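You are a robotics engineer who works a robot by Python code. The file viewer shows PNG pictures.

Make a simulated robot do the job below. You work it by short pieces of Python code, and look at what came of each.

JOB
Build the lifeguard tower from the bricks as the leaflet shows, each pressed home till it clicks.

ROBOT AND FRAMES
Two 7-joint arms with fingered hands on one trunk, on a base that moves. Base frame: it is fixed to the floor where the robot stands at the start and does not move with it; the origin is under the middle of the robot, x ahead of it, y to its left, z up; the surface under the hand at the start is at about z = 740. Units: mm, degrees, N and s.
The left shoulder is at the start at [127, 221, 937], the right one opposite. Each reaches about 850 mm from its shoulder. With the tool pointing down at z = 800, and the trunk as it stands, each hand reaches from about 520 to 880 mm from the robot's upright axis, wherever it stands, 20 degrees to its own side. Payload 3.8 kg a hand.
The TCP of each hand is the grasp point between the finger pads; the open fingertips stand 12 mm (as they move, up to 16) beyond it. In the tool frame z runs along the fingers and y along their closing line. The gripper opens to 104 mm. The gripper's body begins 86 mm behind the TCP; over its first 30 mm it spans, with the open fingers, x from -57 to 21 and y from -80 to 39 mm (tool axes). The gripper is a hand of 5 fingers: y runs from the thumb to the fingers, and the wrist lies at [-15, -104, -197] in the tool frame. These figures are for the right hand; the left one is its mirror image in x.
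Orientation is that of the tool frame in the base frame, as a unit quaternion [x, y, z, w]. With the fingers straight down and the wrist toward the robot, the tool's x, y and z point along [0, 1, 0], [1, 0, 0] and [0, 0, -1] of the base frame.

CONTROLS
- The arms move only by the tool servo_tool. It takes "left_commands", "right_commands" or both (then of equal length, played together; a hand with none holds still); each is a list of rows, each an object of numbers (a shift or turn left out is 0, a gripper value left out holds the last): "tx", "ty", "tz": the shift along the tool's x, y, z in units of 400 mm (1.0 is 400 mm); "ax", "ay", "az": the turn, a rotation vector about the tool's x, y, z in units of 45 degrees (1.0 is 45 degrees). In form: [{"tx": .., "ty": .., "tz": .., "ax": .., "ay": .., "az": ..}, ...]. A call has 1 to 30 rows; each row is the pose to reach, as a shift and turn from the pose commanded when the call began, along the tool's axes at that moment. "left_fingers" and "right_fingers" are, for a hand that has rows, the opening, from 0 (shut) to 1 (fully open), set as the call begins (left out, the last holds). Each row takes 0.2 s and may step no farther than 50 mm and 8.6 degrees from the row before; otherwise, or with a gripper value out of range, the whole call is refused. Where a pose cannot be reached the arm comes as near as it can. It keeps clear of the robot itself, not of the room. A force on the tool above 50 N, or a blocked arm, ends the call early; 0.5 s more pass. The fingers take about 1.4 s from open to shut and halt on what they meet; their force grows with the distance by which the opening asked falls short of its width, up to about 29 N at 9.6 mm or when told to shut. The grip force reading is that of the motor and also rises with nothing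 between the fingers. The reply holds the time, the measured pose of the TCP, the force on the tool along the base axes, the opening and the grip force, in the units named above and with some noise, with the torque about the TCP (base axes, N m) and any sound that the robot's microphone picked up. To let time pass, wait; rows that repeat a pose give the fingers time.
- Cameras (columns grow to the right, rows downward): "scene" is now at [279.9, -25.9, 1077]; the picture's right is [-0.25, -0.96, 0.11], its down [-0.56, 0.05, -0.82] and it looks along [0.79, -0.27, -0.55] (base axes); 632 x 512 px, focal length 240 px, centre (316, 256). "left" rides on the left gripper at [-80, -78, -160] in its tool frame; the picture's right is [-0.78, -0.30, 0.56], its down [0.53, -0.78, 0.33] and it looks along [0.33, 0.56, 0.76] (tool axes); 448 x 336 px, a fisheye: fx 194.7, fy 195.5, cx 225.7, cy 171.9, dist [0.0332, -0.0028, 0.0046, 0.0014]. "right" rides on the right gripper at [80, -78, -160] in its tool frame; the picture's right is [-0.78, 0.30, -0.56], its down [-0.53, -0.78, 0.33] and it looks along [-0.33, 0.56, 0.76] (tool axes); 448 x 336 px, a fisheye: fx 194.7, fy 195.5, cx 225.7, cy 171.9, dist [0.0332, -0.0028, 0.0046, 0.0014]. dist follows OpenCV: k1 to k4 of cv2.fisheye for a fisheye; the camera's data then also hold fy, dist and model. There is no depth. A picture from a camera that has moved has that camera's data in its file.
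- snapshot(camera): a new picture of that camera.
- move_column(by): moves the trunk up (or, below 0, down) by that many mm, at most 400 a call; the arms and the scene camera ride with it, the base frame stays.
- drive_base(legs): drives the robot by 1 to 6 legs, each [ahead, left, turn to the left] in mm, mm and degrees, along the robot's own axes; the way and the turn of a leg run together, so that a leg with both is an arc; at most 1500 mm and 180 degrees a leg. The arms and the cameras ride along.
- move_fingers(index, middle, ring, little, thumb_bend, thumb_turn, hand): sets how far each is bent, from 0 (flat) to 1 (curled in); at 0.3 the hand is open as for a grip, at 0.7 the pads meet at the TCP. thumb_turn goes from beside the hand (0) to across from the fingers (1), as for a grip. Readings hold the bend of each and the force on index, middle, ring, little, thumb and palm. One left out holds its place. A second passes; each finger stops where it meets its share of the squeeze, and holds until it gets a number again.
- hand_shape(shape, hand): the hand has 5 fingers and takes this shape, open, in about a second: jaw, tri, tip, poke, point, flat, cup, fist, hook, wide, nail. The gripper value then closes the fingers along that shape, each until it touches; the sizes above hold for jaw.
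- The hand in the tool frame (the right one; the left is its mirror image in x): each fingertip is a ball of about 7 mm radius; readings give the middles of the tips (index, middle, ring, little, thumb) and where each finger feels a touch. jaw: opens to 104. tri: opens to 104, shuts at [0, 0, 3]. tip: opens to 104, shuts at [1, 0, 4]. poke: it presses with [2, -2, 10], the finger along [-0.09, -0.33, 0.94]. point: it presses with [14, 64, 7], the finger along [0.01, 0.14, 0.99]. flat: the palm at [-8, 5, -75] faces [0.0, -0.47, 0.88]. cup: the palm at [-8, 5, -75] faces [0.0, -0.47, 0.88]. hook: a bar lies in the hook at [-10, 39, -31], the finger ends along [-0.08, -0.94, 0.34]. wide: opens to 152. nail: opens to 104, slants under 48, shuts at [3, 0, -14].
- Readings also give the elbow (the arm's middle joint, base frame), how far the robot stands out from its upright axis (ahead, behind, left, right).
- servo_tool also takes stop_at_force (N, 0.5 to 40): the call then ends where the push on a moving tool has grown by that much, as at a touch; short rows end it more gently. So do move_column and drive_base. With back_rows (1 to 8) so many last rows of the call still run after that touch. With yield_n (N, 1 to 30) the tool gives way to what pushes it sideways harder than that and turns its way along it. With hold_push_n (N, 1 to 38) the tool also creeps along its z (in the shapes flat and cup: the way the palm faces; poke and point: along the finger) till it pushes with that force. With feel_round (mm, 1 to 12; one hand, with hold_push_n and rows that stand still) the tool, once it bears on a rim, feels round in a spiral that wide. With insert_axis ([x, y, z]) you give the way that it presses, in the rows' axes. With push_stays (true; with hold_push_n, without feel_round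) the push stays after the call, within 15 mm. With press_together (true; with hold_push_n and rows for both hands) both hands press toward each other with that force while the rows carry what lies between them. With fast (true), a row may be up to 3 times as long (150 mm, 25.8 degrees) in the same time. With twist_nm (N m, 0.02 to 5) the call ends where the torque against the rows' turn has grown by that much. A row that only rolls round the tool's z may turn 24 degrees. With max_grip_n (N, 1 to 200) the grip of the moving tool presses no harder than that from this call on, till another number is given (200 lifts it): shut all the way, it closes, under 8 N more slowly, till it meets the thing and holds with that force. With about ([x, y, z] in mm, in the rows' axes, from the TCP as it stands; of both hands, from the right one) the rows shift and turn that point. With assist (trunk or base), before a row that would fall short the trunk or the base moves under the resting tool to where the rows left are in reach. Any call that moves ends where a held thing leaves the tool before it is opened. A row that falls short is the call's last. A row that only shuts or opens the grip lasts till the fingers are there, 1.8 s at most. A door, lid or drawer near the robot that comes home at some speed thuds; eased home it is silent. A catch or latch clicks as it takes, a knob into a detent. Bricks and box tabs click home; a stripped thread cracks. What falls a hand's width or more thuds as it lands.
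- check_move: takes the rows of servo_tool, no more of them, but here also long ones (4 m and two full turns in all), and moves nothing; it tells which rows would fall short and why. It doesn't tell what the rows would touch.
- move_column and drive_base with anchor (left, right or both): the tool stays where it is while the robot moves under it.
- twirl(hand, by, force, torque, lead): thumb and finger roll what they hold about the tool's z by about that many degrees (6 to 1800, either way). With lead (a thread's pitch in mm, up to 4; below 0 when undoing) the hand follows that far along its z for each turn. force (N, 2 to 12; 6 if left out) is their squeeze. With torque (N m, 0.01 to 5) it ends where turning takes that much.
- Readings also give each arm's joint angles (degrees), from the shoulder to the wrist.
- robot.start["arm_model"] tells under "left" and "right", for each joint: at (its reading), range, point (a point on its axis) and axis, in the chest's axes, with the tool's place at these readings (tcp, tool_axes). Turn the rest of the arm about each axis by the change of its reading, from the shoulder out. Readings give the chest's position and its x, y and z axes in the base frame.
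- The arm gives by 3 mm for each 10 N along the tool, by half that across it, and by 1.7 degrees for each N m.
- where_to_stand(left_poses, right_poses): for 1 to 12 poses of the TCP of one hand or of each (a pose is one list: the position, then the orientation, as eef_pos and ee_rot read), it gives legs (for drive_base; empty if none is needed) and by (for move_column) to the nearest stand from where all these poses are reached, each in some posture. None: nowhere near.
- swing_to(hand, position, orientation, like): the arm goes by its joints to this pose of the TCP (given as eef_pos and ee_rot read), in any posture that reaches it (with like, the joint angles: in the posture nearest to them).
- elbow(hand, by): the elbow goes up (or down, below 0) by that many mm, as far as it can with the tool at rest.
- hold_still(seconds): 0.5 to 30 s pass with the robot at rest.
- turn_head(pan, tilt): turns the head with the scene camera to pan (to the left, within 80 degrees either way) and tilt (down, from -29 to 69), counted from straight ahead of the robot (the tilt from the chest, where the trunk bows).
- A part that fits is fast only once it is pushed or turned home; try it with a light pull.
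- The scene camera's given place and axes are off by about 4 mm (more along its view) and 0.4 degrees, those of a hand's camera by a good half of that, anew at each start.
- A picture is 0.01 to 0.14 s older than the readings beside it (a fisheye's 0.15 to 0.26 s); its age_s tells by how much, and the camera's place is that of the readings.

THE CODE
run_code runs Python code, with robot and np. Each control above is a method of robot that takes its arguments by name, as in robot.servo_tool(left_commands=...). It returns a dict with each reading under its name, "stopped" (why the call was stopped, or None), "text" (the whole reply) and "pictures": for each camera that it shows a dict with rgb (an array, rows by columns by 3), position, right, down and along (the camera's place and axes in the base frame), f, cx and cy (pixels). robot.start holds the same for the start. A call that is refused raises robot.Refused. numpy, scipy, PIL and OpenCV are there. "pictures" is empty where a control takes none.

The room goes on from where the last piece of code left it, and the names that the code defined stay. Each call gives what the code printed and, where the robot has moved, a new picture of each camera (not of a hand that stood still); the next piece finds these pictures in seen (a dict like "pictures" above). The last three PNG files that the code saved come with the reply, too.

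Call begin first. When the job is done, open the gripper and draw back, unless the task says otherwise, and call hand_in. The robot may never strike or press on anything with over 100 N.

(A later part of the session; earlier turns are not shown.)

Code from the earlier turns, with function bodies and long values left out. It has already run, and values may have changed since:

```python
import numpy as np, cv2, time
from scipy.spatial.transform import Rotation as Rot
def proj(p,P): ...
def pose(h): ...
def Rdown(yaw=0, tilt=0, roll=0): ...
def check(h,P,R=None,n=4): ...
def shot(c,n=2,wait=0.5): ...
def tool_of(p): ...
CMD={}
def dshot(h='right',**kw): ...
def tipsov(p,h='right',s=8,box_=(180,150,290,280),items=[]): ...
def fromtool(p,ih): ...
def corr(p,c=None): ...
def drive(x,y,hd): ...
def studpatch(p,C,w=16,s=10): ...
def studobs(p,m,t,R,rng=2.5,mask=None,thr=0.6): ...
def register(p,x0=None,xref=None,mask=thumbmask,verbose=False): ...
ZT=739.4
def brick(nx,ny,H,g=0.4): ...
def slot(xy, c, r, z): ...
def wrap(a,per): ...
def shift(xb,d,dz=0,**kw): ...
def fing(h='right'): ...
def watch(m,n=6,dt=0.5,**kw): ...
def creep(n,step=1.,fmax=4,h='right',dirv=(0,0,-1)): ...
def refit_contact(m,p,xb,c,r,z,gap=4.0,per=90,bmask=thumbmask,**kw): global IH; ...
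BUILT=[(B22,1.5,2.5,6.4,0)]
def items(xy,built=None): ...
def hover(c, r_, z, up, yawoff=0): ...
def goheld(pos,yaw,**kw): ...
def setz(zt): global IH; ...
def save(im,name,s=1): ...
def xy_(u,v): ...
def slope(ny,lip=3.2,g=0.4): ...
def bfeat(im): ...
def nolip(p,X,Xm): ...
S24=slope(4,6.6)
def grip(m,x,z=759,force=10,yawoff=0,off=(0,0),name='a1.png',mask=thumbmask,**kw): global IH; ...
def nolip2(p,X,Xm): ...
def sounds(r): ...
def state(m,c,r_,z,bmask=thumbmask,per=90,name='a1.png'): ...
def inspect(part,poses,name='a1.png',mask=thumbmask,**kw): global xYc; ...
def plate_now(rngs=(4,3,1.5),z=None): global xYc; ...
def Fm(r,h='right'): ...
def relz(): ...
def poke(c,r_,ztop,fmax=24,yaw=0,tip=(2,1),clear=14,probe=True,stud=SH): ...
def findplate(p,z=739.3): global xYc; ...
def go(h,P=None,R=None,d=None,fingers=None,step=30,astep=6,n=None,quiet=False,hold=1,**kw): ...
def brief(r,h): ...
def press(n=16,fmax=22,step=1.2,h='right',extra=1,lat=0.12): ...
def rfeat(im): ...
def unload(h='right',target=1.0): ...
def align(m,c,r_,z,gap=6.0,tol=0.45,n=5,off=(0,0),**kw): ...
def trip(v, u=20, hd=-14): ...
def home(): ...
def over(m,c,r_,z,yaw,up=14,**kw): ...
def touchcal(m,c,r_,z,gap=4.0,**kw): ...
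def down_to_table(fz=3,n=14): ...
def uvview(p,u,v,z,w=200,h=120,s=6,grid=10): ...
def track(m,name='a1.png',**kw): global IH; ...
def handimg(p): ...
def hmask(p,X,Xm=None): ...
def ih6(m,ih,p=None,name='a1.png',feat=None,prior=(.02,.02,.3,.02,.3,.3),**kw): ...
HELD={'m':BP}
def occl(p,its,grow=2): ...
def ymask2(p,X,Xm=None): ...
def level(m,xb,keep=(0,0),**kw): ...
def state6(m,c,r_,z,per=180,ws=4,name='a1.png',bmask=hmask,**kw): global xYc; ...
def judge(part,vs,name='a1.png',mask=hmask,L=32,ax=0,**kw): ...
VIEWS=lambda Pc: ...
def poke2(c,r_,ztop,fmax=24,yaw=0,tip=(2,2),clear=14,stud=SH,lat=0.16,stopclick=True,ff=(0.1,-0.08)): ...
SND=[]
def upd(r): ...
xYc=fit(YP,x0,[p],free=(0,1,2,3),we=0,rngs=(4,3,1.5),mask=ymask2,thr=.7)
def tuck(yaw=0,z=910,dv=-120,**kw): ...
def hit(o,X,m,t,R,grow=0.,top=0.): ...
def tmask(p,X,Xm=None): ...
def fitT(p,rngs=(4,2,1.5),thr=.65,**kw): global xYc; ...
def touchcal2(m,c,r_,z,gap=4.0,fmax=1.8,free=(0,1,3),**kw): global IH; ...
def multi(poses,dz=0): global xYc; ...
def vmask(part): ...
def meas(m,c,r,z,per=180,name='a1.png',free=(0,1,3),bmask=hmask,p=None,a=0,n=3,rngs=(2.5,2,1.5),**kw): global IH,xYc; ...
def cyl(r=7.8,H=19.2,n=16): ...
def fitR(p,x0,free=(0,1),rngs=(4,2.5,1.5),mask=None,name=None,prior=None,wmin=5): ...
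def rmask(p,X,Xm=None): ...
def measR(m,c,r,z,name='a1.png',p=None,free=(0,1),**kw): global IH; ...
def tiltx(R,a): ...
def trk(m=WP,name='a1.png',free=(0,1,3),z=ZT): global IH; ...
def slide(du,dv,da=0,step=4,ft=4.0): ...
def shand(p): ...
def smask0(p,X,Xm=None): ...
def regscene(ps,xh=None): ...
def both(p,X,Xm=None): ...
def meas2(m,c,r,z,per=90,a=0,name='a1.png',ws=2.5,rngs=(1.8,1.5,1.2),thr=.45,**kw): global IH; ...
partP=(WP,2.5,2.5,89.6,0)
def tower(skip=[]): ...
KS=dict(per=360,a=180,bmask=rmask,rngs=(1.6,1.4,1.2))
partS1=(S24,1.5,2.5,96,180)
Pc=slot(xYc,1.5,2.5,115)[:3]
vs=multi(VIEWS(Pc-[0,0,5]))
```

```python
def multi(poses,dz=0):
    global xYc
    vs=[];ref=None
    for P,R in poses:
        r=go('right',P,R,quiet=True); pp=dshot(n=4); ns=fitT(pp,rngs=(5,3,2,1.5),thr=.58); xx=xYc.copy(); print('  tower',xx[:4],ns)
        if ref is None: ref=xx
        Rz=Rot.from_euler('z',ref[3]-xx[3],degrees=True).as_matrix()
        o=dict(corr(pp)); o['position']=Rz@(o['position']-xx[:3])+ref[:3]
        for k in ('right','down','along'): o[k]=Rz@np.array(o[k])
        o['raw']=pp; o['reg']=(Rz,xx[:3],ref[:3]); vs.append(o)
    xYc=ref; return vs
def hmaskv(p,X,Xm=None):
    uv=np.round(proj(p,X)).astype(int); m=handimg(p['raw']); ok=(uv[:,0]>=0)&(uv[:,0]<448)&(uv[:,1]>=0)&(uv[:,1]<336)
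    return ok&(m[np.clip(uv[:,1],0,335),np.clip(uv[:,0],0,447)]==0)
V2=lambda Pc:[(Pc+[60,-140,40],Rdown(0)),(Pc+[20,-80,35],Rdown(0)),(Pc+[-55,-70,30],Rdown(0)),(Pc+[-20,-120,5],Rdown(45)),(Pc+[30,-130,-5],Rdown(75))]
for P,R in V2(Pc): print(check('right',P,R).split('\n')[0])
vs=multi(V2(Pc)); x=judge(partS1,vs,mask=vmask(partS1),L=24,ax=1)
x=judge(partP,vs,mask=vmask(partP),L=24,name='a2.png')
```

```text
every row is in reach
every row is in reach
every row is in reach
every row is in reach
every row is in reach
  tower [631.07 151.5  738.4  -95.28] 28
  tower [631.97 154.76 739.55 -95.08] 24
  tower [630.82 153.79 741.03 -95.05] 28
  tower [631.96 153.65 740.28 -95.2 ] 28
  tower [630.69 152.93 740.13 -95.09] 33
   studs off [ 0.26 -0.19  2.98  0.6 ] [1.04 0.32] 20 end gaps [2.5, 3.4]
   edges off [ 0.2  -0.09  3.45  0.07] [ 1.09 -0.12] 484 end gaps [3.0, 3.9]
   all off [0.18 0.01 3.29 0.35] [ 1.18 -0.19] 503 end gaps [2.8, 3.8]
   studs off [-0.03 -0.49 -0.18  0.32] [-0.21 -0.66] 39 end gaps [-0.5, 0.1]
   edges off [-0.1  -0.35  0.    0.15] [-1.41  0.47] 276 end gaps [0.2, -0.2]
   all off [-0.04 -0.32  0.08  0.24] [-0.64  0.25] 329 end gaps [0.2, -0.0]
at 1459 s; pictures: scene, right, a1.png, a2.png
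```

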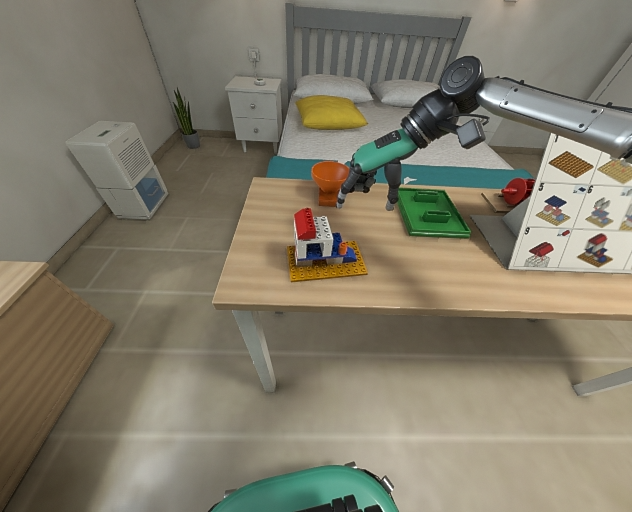

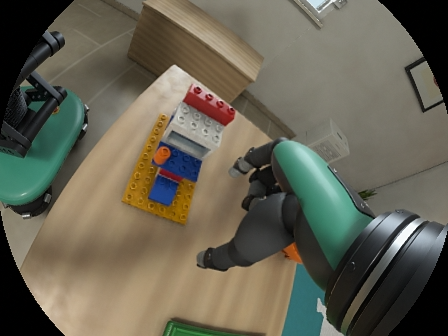

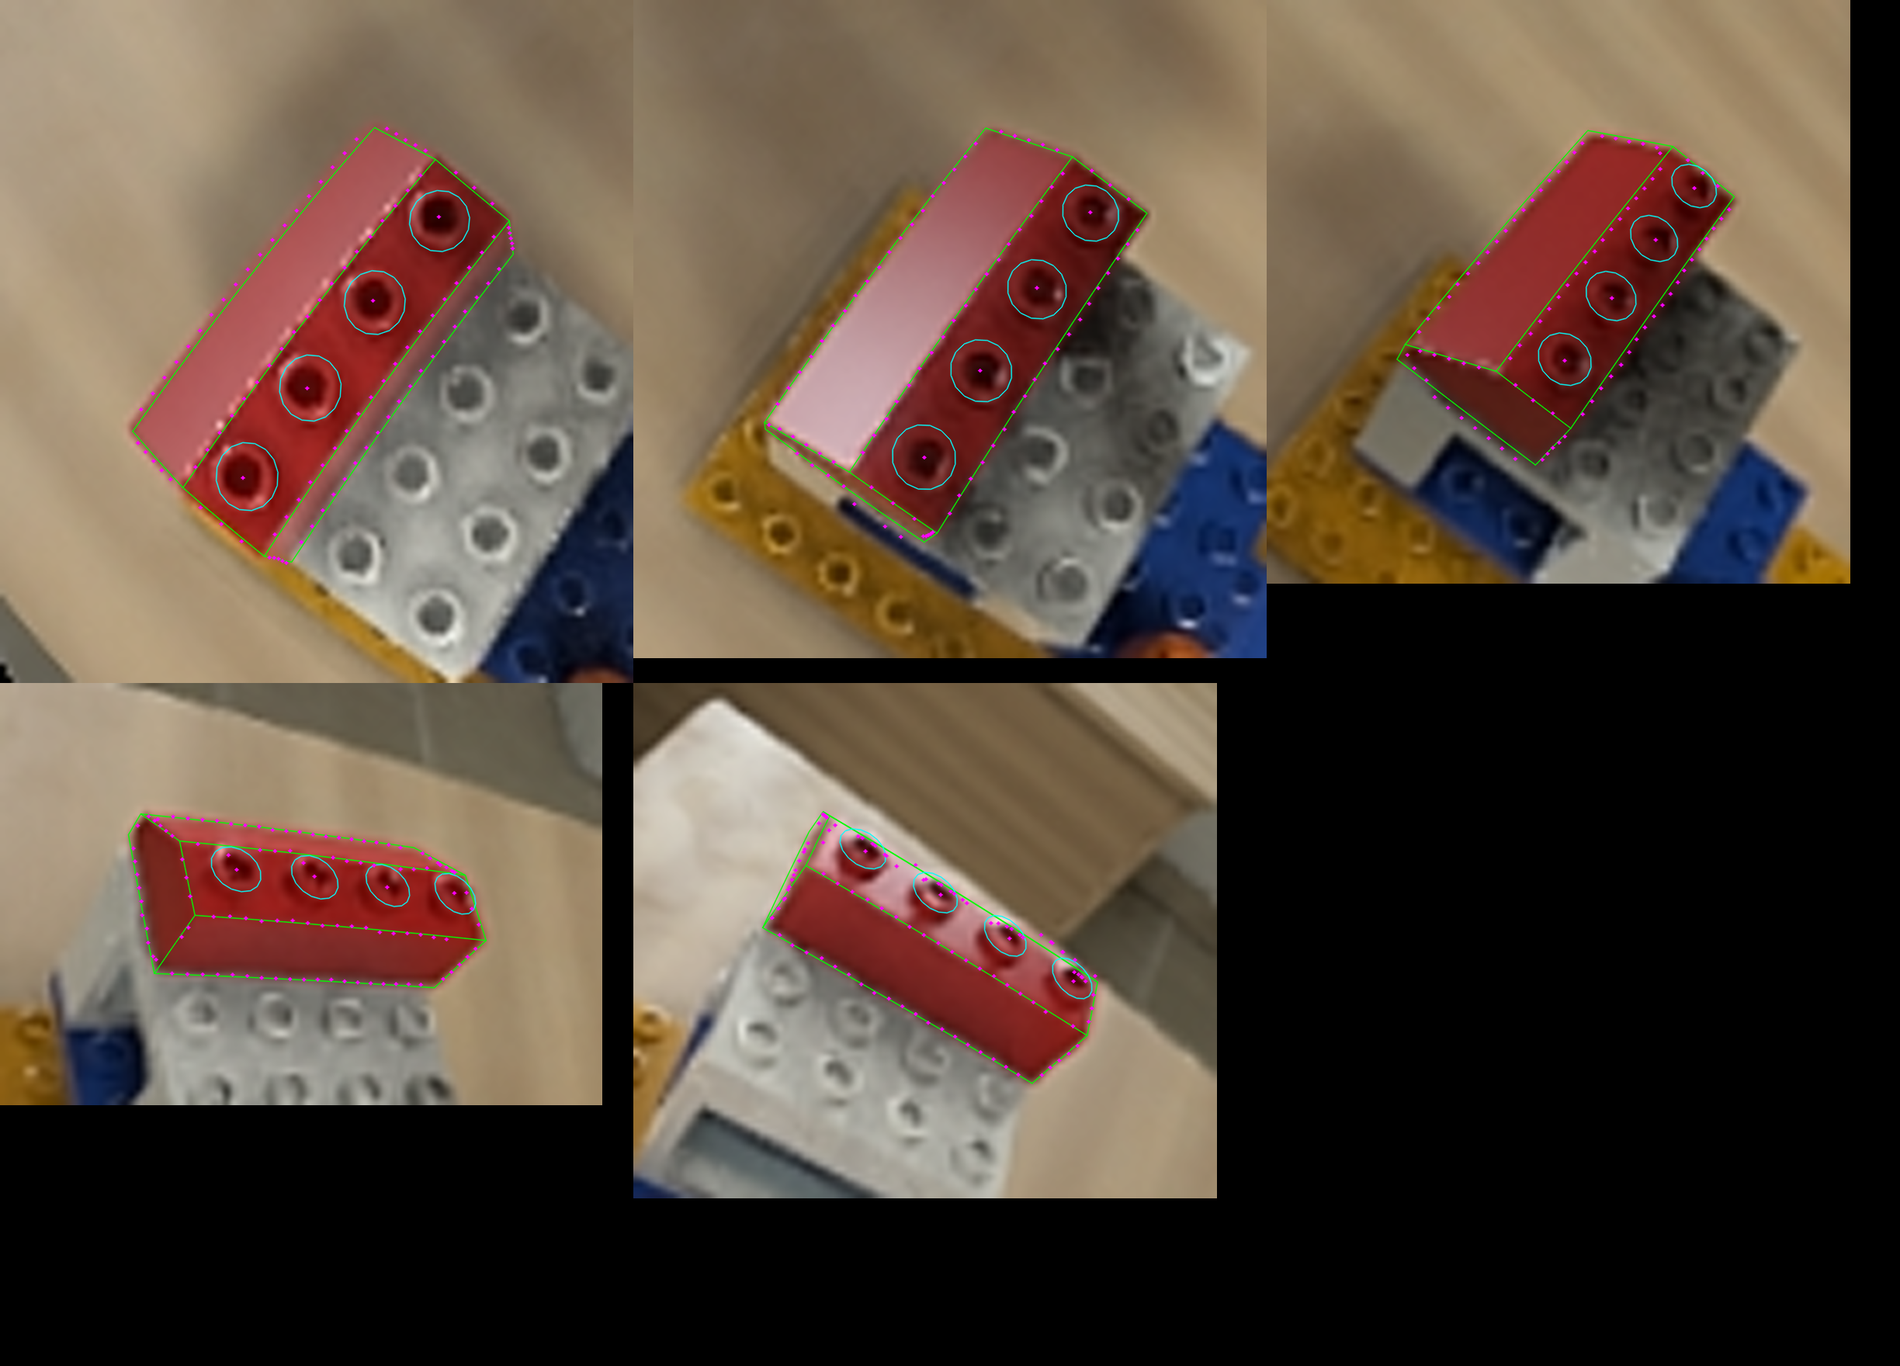

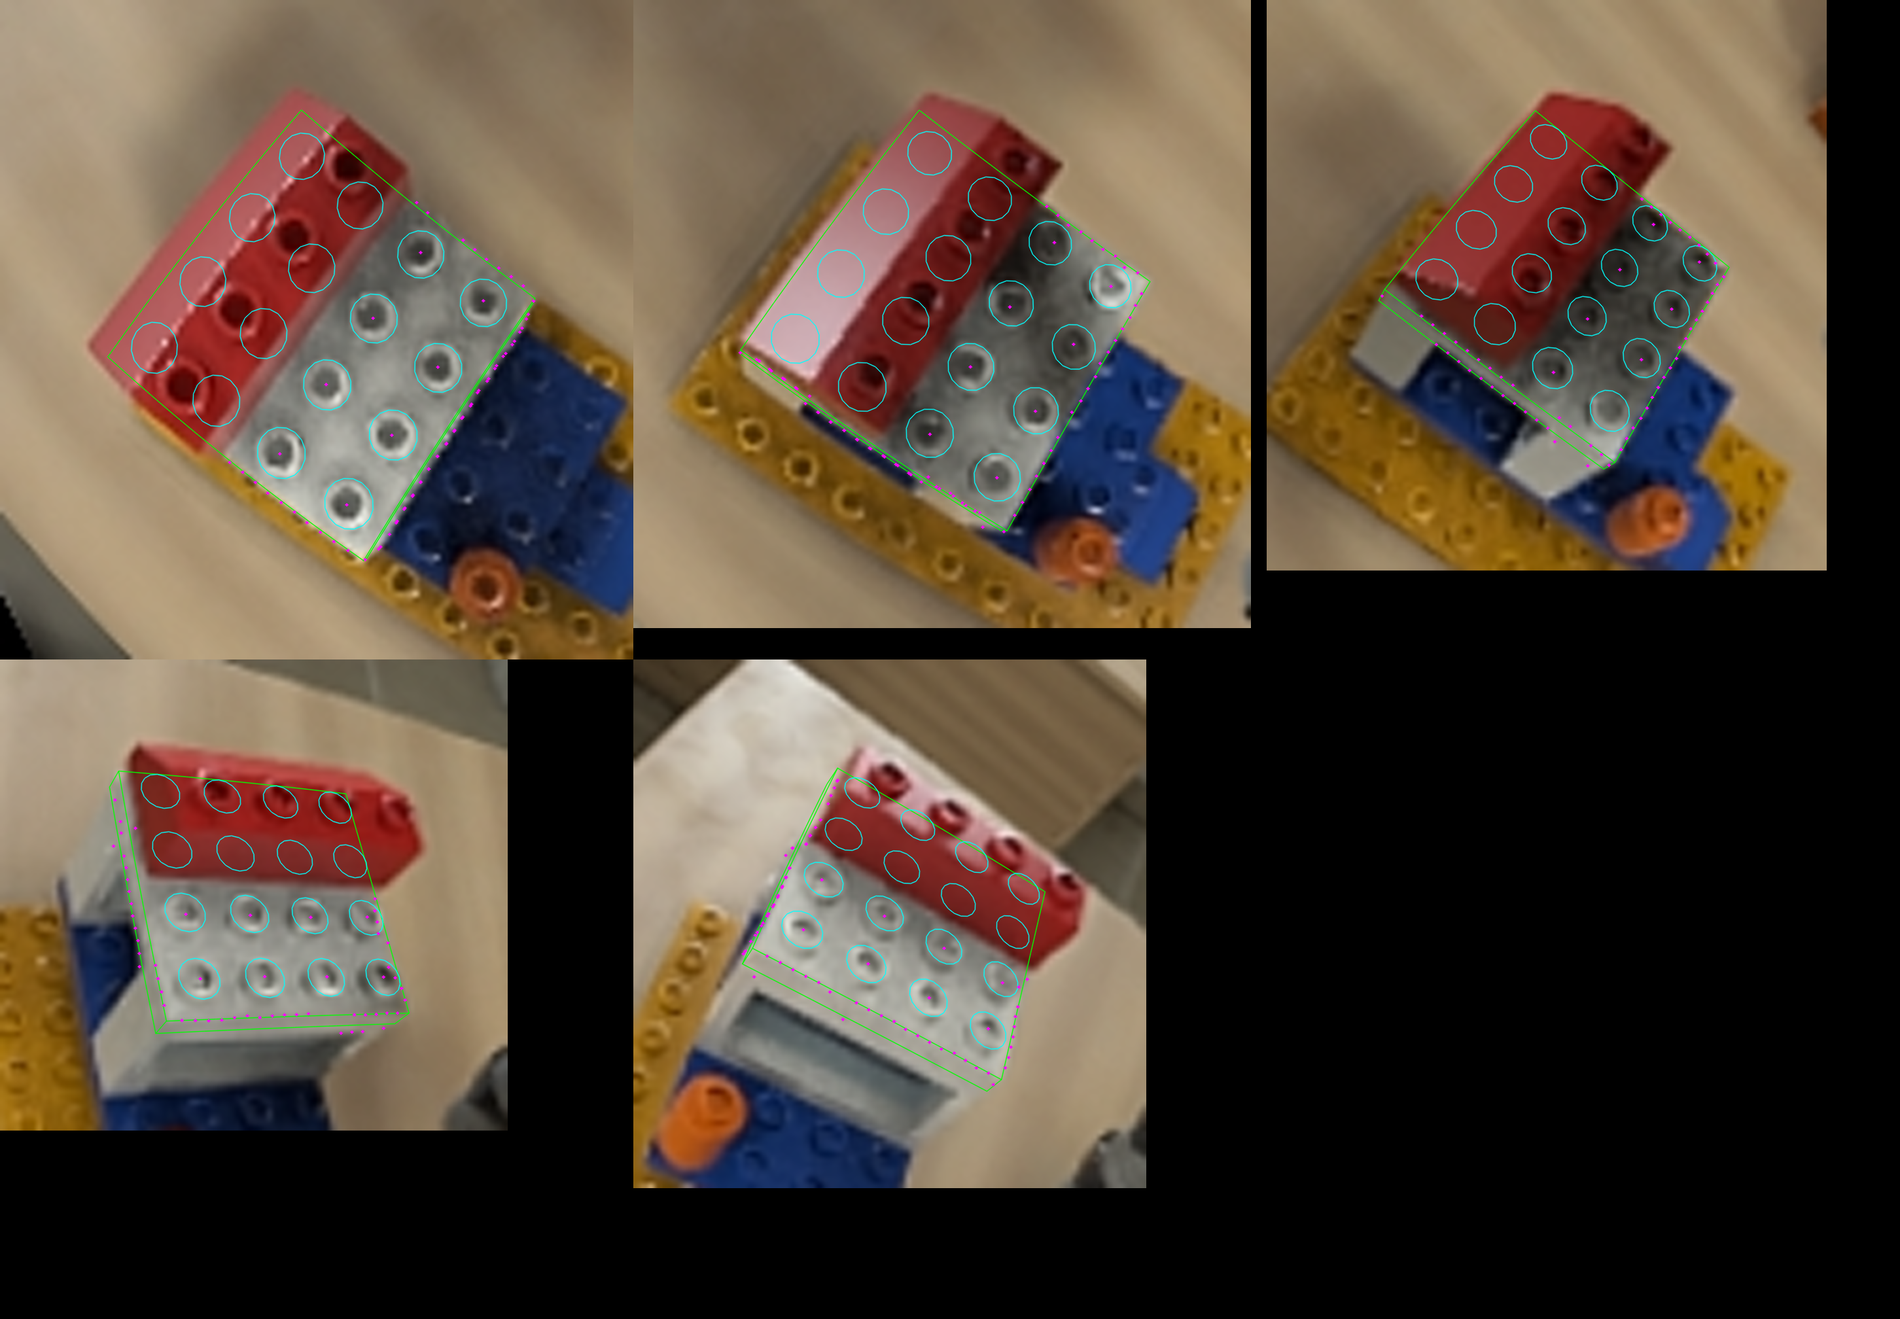

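```python
Pc=slot(xYc,1.5,2.5,115.2)[:3]
for yw in (85,-95): print(yw,check('right',Pc+[0,0,40],Rdown(yw)).split('\nright fingertips')[0],'|',check('right',Pc+[0,0,-12],Rdown(yw)).split('\nright fingertips')[0])
r=go('right',d=[0,0,55],quiet=True)
upd(robot.hand_shape(shape='tri',hand='right')); upd(robot.hold_still(seconds=1.5)); r=go('right',fingers=0.4,hold=6,quiet=True)
r=go('right',fingers=0.0,max_grip_n=12,hold=8,quiet=True); fing()
```

```text
85 every row is in reach | every row is in reach
-95 every row is in reach | every row is in reach
gap 0.0 gf 12.2 tips [[8.9, 1.1, 3.8], [-9.2, 2.0, 2.7], [-0.4, -3.7, 1.2]] ff [0.0, 0.0, 0.0, 0.0, 0.0, 0.0] touch None
at 1468 s; pictures: scene, right
```

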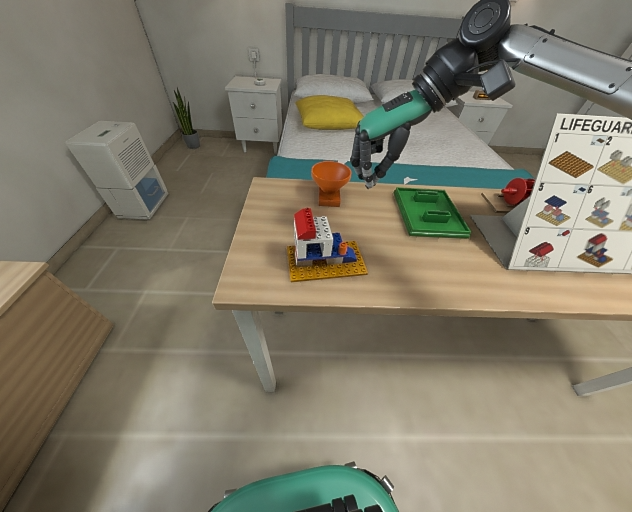

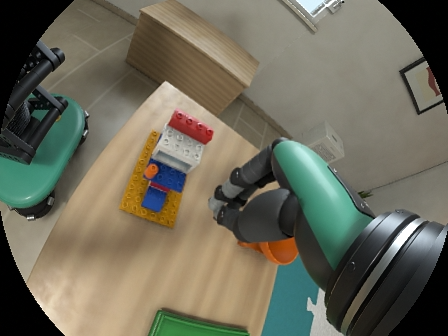

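```python
def toppress(c,r_,ztop,yaw,fmax=42,lat=0.14,tip=(0,0),clear=14,stopclick=True):
    R=Rdown(yaw); X=slot(xYc,c,r_,ztop)[:3]; P=np.r_[X[:2],ZT+ztop+12]-R@[tip[0],tip[1],0]
    go('right',np.r_[P[:2],max(CMD['right'][0][2],P[2]+25)],R,quiet=True); go('right',P+[0,0,8],step=8,quiet=True)
    for i in range(3):
        p=shot('right',n=3); ns=fitT(p,thr=.58); Pt,Rt=tool_of(p); e=slot(xYc,c,r_,ztop)[:3]-(Pt+Rt@[tip[0],tip[1],0]); print('  to go',e,ns)
        if np.hypot(e[0],e[1])<0.7 or i==2: break
        go('right',d=[e[0]*.8,e[1]*.8,2],quiet=True,hold=0); go('right',d=[0,0,-2],n=2,quiet=True)
    go('right',d=[0,0,min(0,e[2]+15)],n=2,quiet=True)
    snd=[];log=[];F=np.zeros(3);after=0;path=[CMD['right'][0].copy()]
    for i in range(45):
        st=1.2 if F[2]<3 else 2.0
        l=np.where(np.abs(F[:2])>0.7,F[:2],0)*lat
        r=go('right',d=[l[0],l[1],-st],quiet=True,hold=2); F=Fm(r); sd=sounds(r); snd+=sd; log.append((round(float(F[2]),1),round(float(pose('right')[0][2]),1))+tuple(sd)); path.append(CMD['right'][0].copy())
        if any('click' in s_ for s_ in snd): after+=1
        if F[2]>fmax or r['stopped'] or np.hypot(F[0],F[1])>0.3*abs(F[2])+4 or (stopclick and after>1): break
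    print('press',c,r_,'log',log,'F',F,'moved',path[-1]-path[0]); fing()
    p=shot('right',n=2); save(tipsov(p,items=items(xYc)[-2:],box_=(150,140,300,290),s=6),'a1.png')
    for q in path[::-1][2::2]: go('right',q,quiet=True,hold=0)
    go('right',np.r_[path[0][:2],P[2]+clear],step=8,quiet=True)
    return snd
snd=toppress(1.5+5/16,2.5,96+23,85)
```

```text
to go [  1.14   1.52 -19.62] 27
  to go [ -0.66  -0.03 -19.  ] 25
press 1.8125 2.5 log [(2.3, 873.7), (2.8, 874.0), (4.6, 873.8), (8.1, 873.6), (10.9, 873.2), (12.9, 871.0), (16.1, 870.7), (17.5, 871.3), (20.9, 870.8), (24.8, 870.4), (26.3, 870.3), (28.1, 870.6), (31.5, 870.5), (35.1, 870.5), (39.7, 870.4), (43.2, 870.2)] F [-0.87 -3.33 43.19] moved [ -1.34  -4.83 -29.6 ]
gap 0.0 gf 12.1 tips [[8.9, 3.2, 4.3], [-10.0, 0.7, 1.9], [-0.1, -1.7, 1.2]] ff [0.0, 0.0, 0.1, 0.0, 44.9, 0.0] touch [None, None, None, None, [-4.3, -3.6, 8.0]]
at 1491 s; pictures: scene, right, a1.png
```

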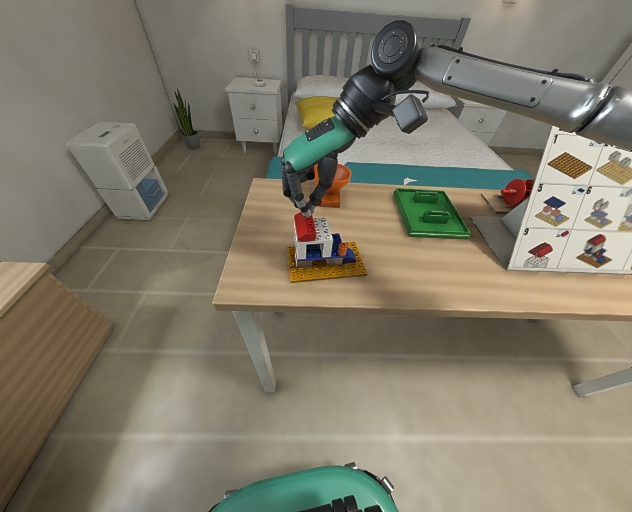

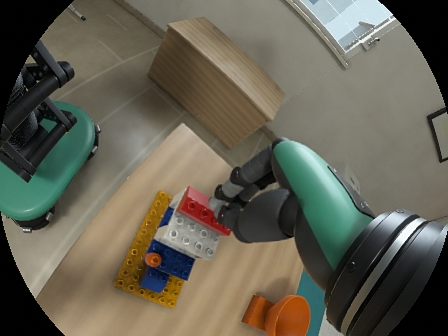

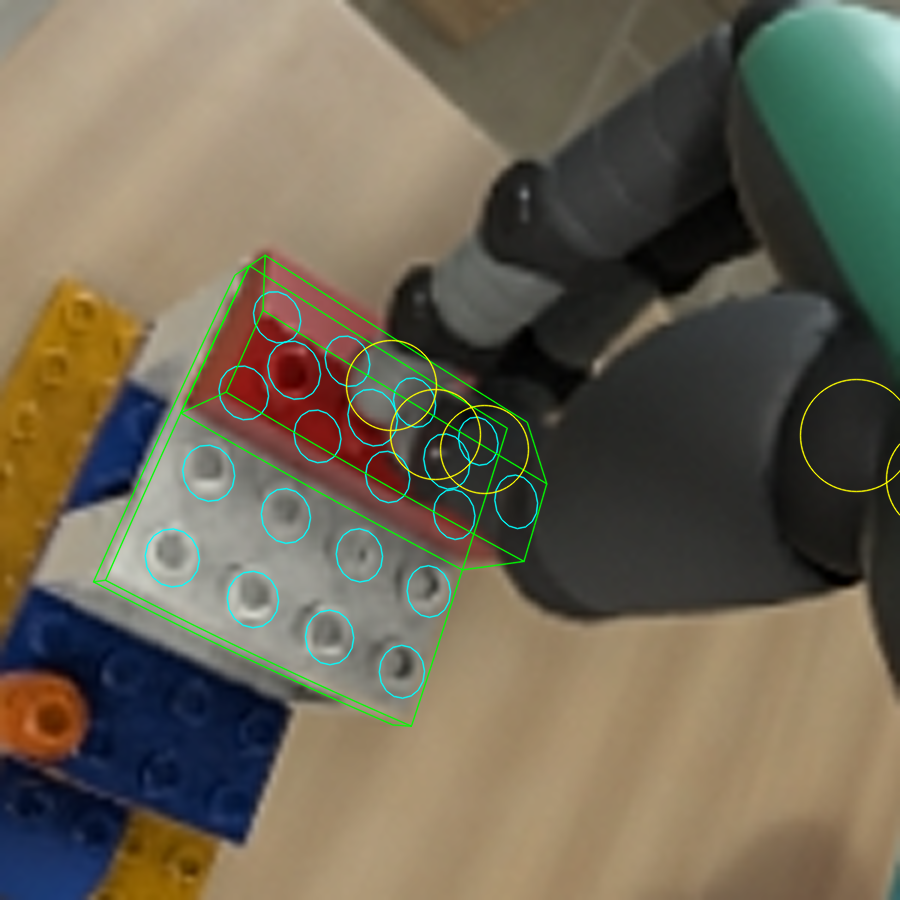

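```python
r=go('right',d=[0,0,25],quiet=True); r=go('right',Pc+[20,-80,45],Rdown(45),fingers=0.8,quiet=True)
V3=lambda Pc:[(Pc+[30,-130,-5],Rdown(75)),(Pc+[-20,-120,5],Rdown(45)),(Pc+[-55,-70,30],Rdown(0)),(Pc+[60,-140,40],Rdown(0)),(Pc+[10,-20,45],Rdown(0))]
vs=multi(V3(Pc)); x=judge(partS1,vs,mask=vmask(partS1),L=8,ax=0); print(SND[-3:])
```

```text
tower [630.83 153.71 740.06 -95.25] 31
  tower [632.69 152.99 739.83 -95.26] 31
  tower [631.19 154.82 741.66 -94.92] 20
  tower [632.38 151.39 739.1  -94.98] 26
  tower [631.87 153.13 743.21 -94.74] 17
   studs off [-0.05 -2.14  0.73  0.51] [ 0.08 -0.73] 20 end gaps [0.6, 0.8]
   edges off [ 0.12 -0.45  1.76 -0.11] [ 0.35 -5.44] 517 end gaps [1.0, 2.5]
   all off [ 0.06 -0.14  1.64  0.29] [ 0.28 -5.9 ] 515 end gaps [0.8, 2.5]
[(1163.2, ['heard: click']), (1343.6, ['heard: click']), (1348.1, ['stopped in row 1 (right hand): the held thing left the tool; the commanded pose is now the measured one'])]
at 1506 s; pictures: scene, right, a1.png
```

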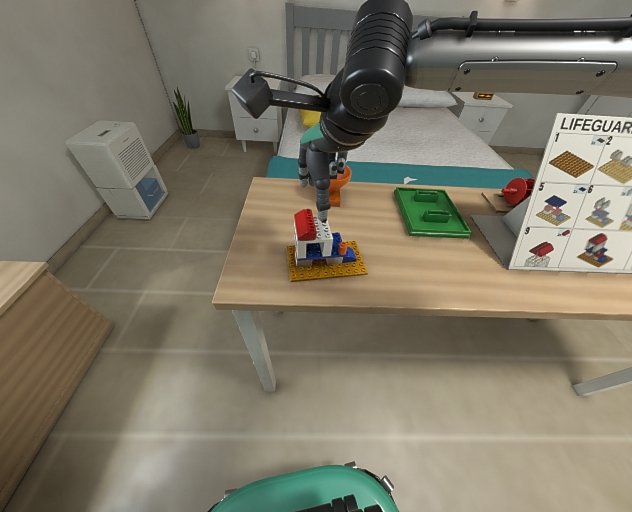

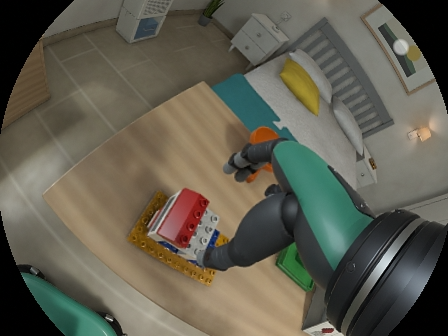

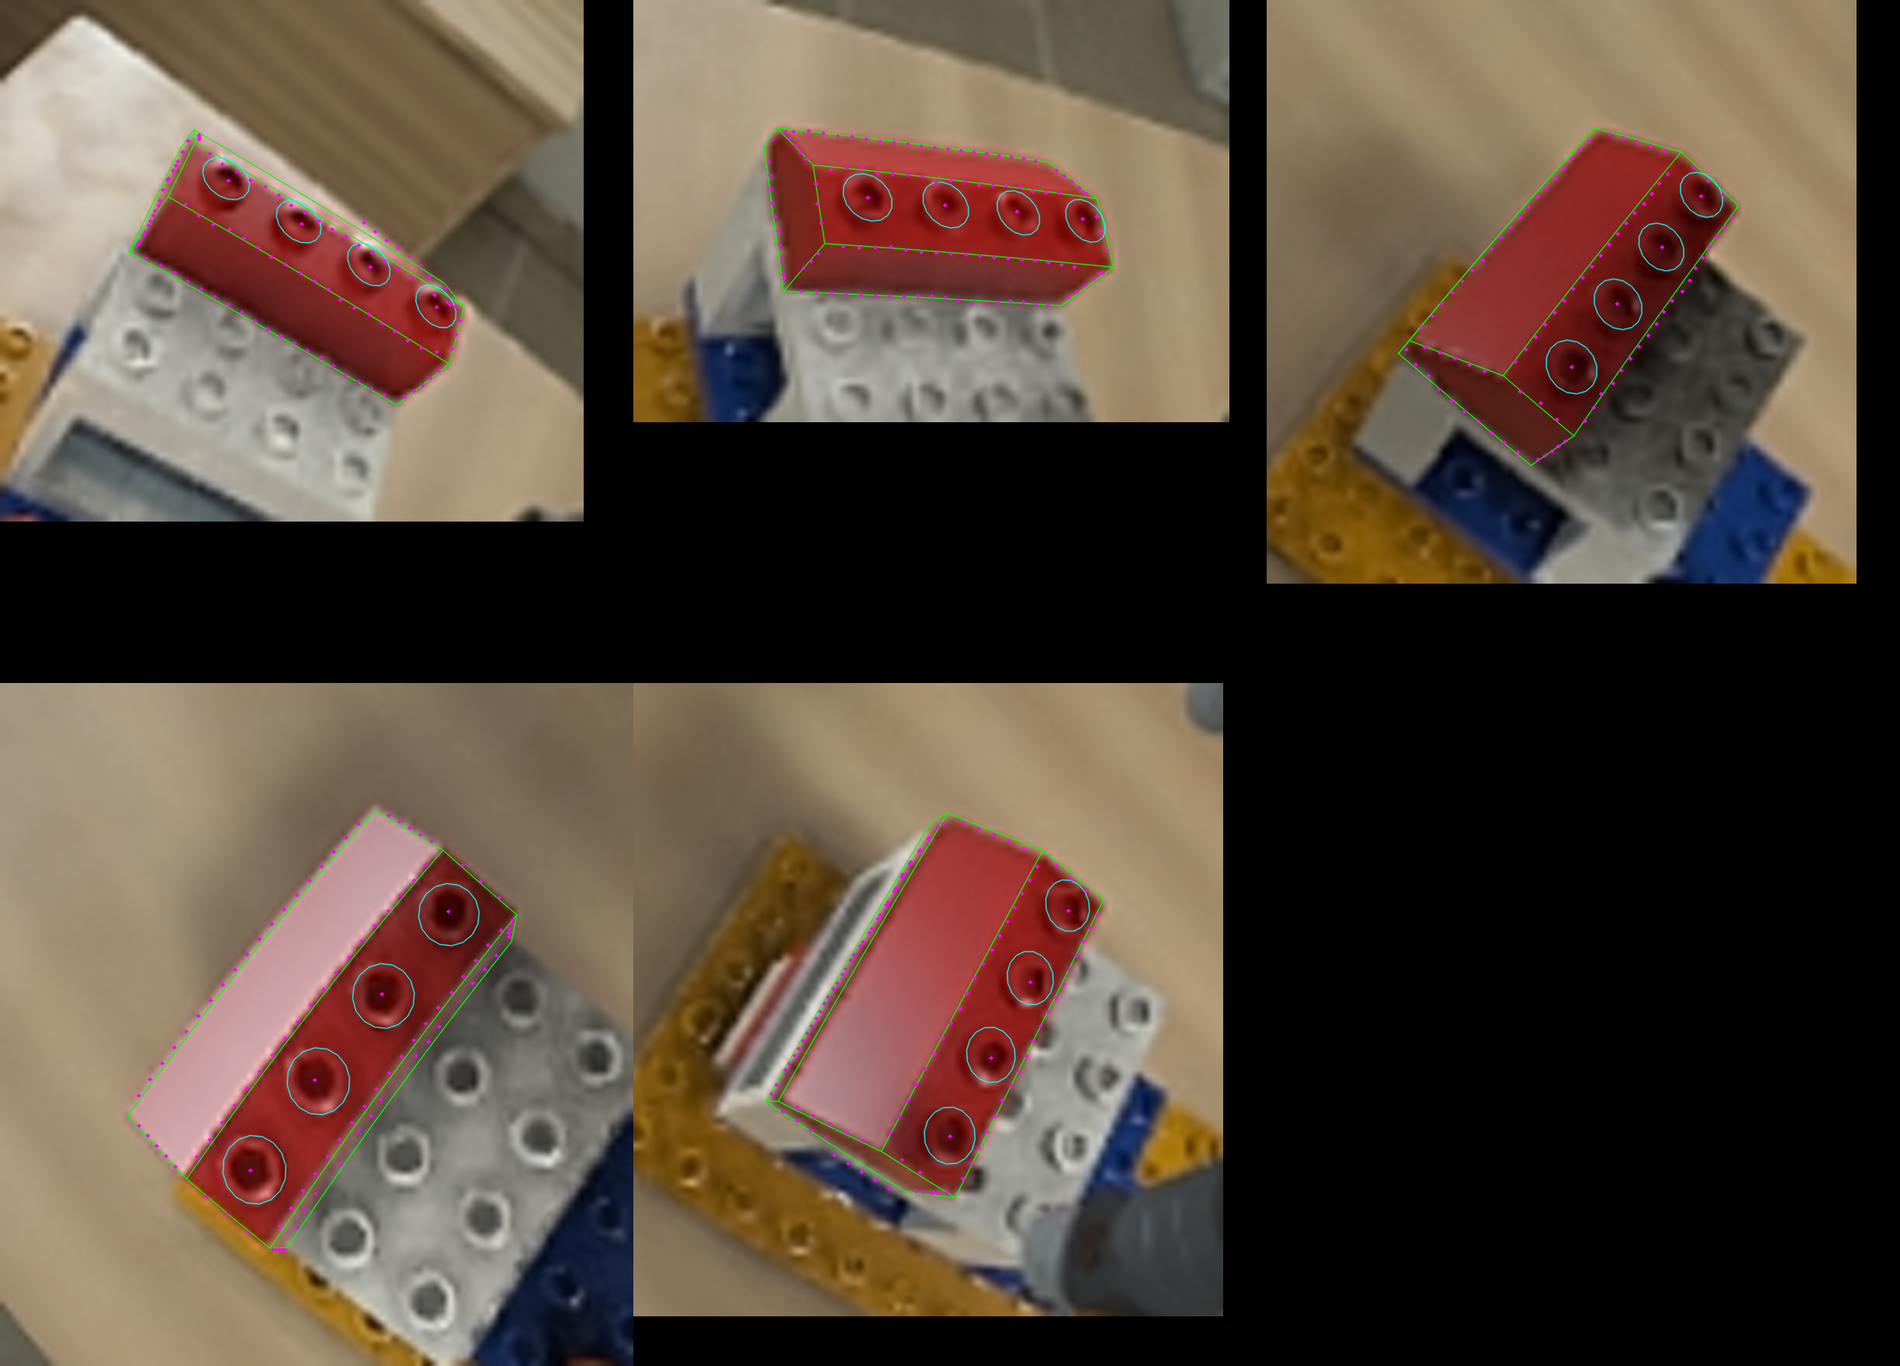

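```python
r=go('right',Pc+[0,-10,55],Rdown(40),fingers=0.4,hold=4,quiet=True)
r=go('right',fingers=0.0,max_grip_n=12,hold=8,quiet=True); fing()
snd=toppress(1.5-3/16,2.5,96+21,85,fmax=42)
```

```text
gap 0.0 gf 12.3 tips [[9.2, 1.9, 4.1], [-9.0, 2.9, 2.9], [0.1, -3.4, 1.9]] ff [0.0, 0.1, 0.0, 0.1, 0.0, 0.0] touch None
  to go [ -0.63   0.69 -18.84] 27
  to go [  0.32  -0.06 -18.93] 29
   >> 1526.6 ['heard: click']
press 1.3125 2.5 log [(-0.2, 870.8), (-0.1, 870.7), (0.1, 868.1), (1.9, 868.0), (2.7, 868.0), (4.8, 867.9), (9.8, 867.8), (12.1, 867.8), (15.0, 867.6), (18.3, 866.4), (18.7, 865.9, 'heard: click'), (22.4, 865.8)] F [ 0.17 -2.41 22.36] moved [ -0.42  -1.37 -19.2 ]
gap 0.0 gf 12.2 tips [[9.0, 2.8, 3.1], [-9.0, 2.9, 2.9], [0.0, -1.7, 0.9]] ff [0.0, 0.0, 0.1, 0.0, 36.3, 0.0] touch [None, None, None, None, [2.6, -2.7, 8.2]]
at 1532 s; pictures: scene, right, a1.png
```

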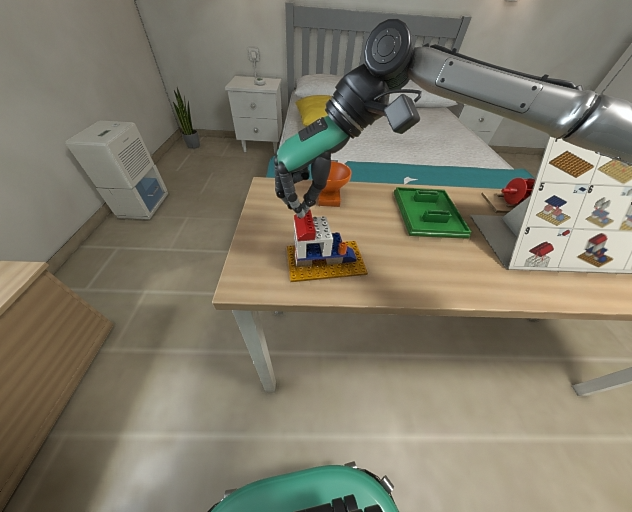

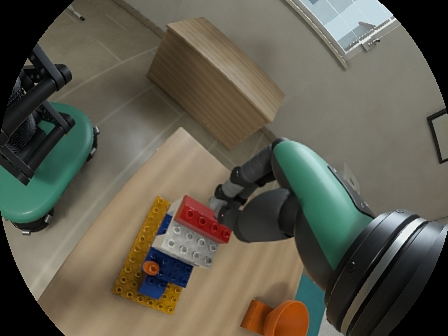

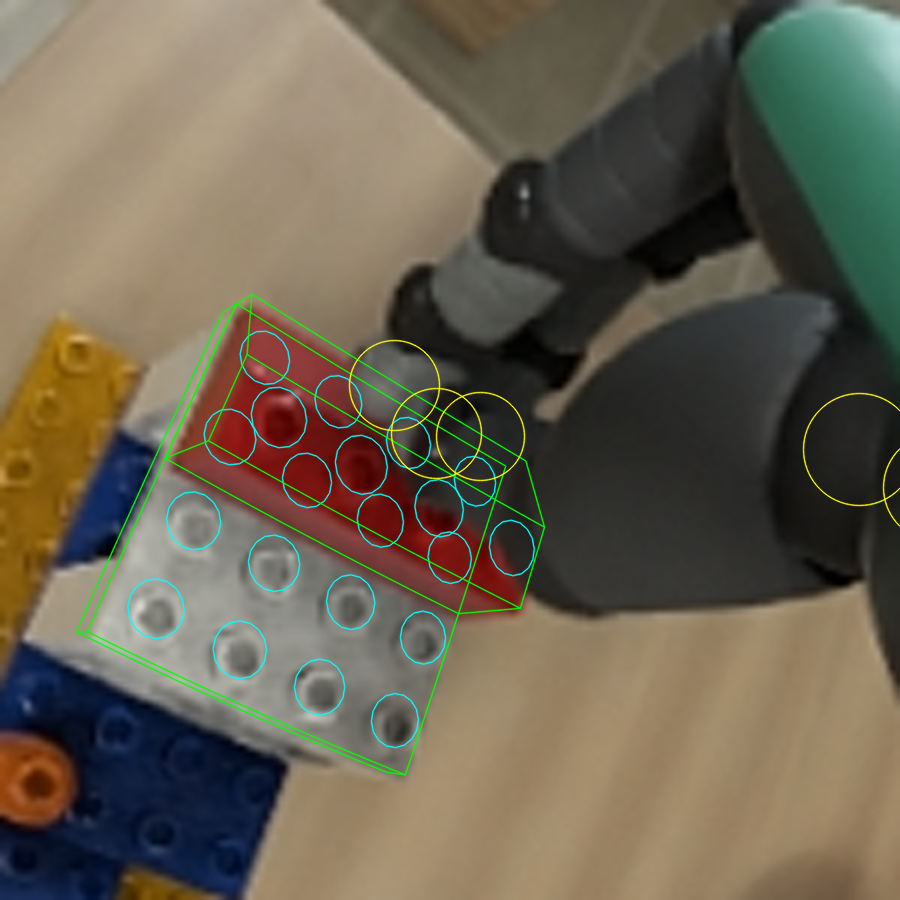

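```python
r=go('right',d=[0,0,25],quiet=True); r=go('right',Pc+[20,-80,45],Rdown(45),fingers=0.8,quiet=True)
vs=multi(V3(Pc)[:4]); x=judge(partS1,vs,mask=vmask(partS1),L=8,ax=0); LOOSE=[]
r=tuck(z=920); upd(robot.hand_shape(shape='tip',hand='right'))
r=trip(-570); r=drive(*xy_(120,-600),-14)
xs=np.array([634,-757,ZT,-118.7,0,0.]); R=Rdown(xs[3]+90)
for z in (850,754): print(check('right',np.r_[xs[:2],z],R).split('\nright fingertips')[0])
```

```text
tower [629.42 153.38 740.48 -95.22] 34
  tower [631.45 153.16 739.69 -95.3 ] 30
  tower [631.23 154.95 738.93 -95.1 ] 22
  tower [630.44 153.07 736.36 -95.09] 30
   studs off [ 0.3   0.19 -0.33  0.42] [-0.21  0.05] 16 end gaps [-0.3, -0.3]
   edges off [ 0.25  0.24 -0.09  0.29] [ 0.48 -0.77] 400 end gaps [-0.2, 0.0]
   all off [ 0.29  0.28 -0.27  0.23] [ 0.   -0.41] 416 end gaps [-0.3, -0.2]
t=1546.1 right P [560.9 156.2 919.7] yaw -4.6 z [-0. -0. -1.] F [0.3, -0.2, -0.3] gap 84.5 gf 0.1 | stop: None []
drive None [95.9, 313.9, -14.0] ['stops so far: 1']
drive None [-121.7, -514.6, -16.1] ['stops so far: 1']
drive None [-26.2, -613.1, -13.7] ['stops so far: 1']
every row is in reach
every row is in reach
at 1560 s; pictures: scene, right, left, a1.png
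```

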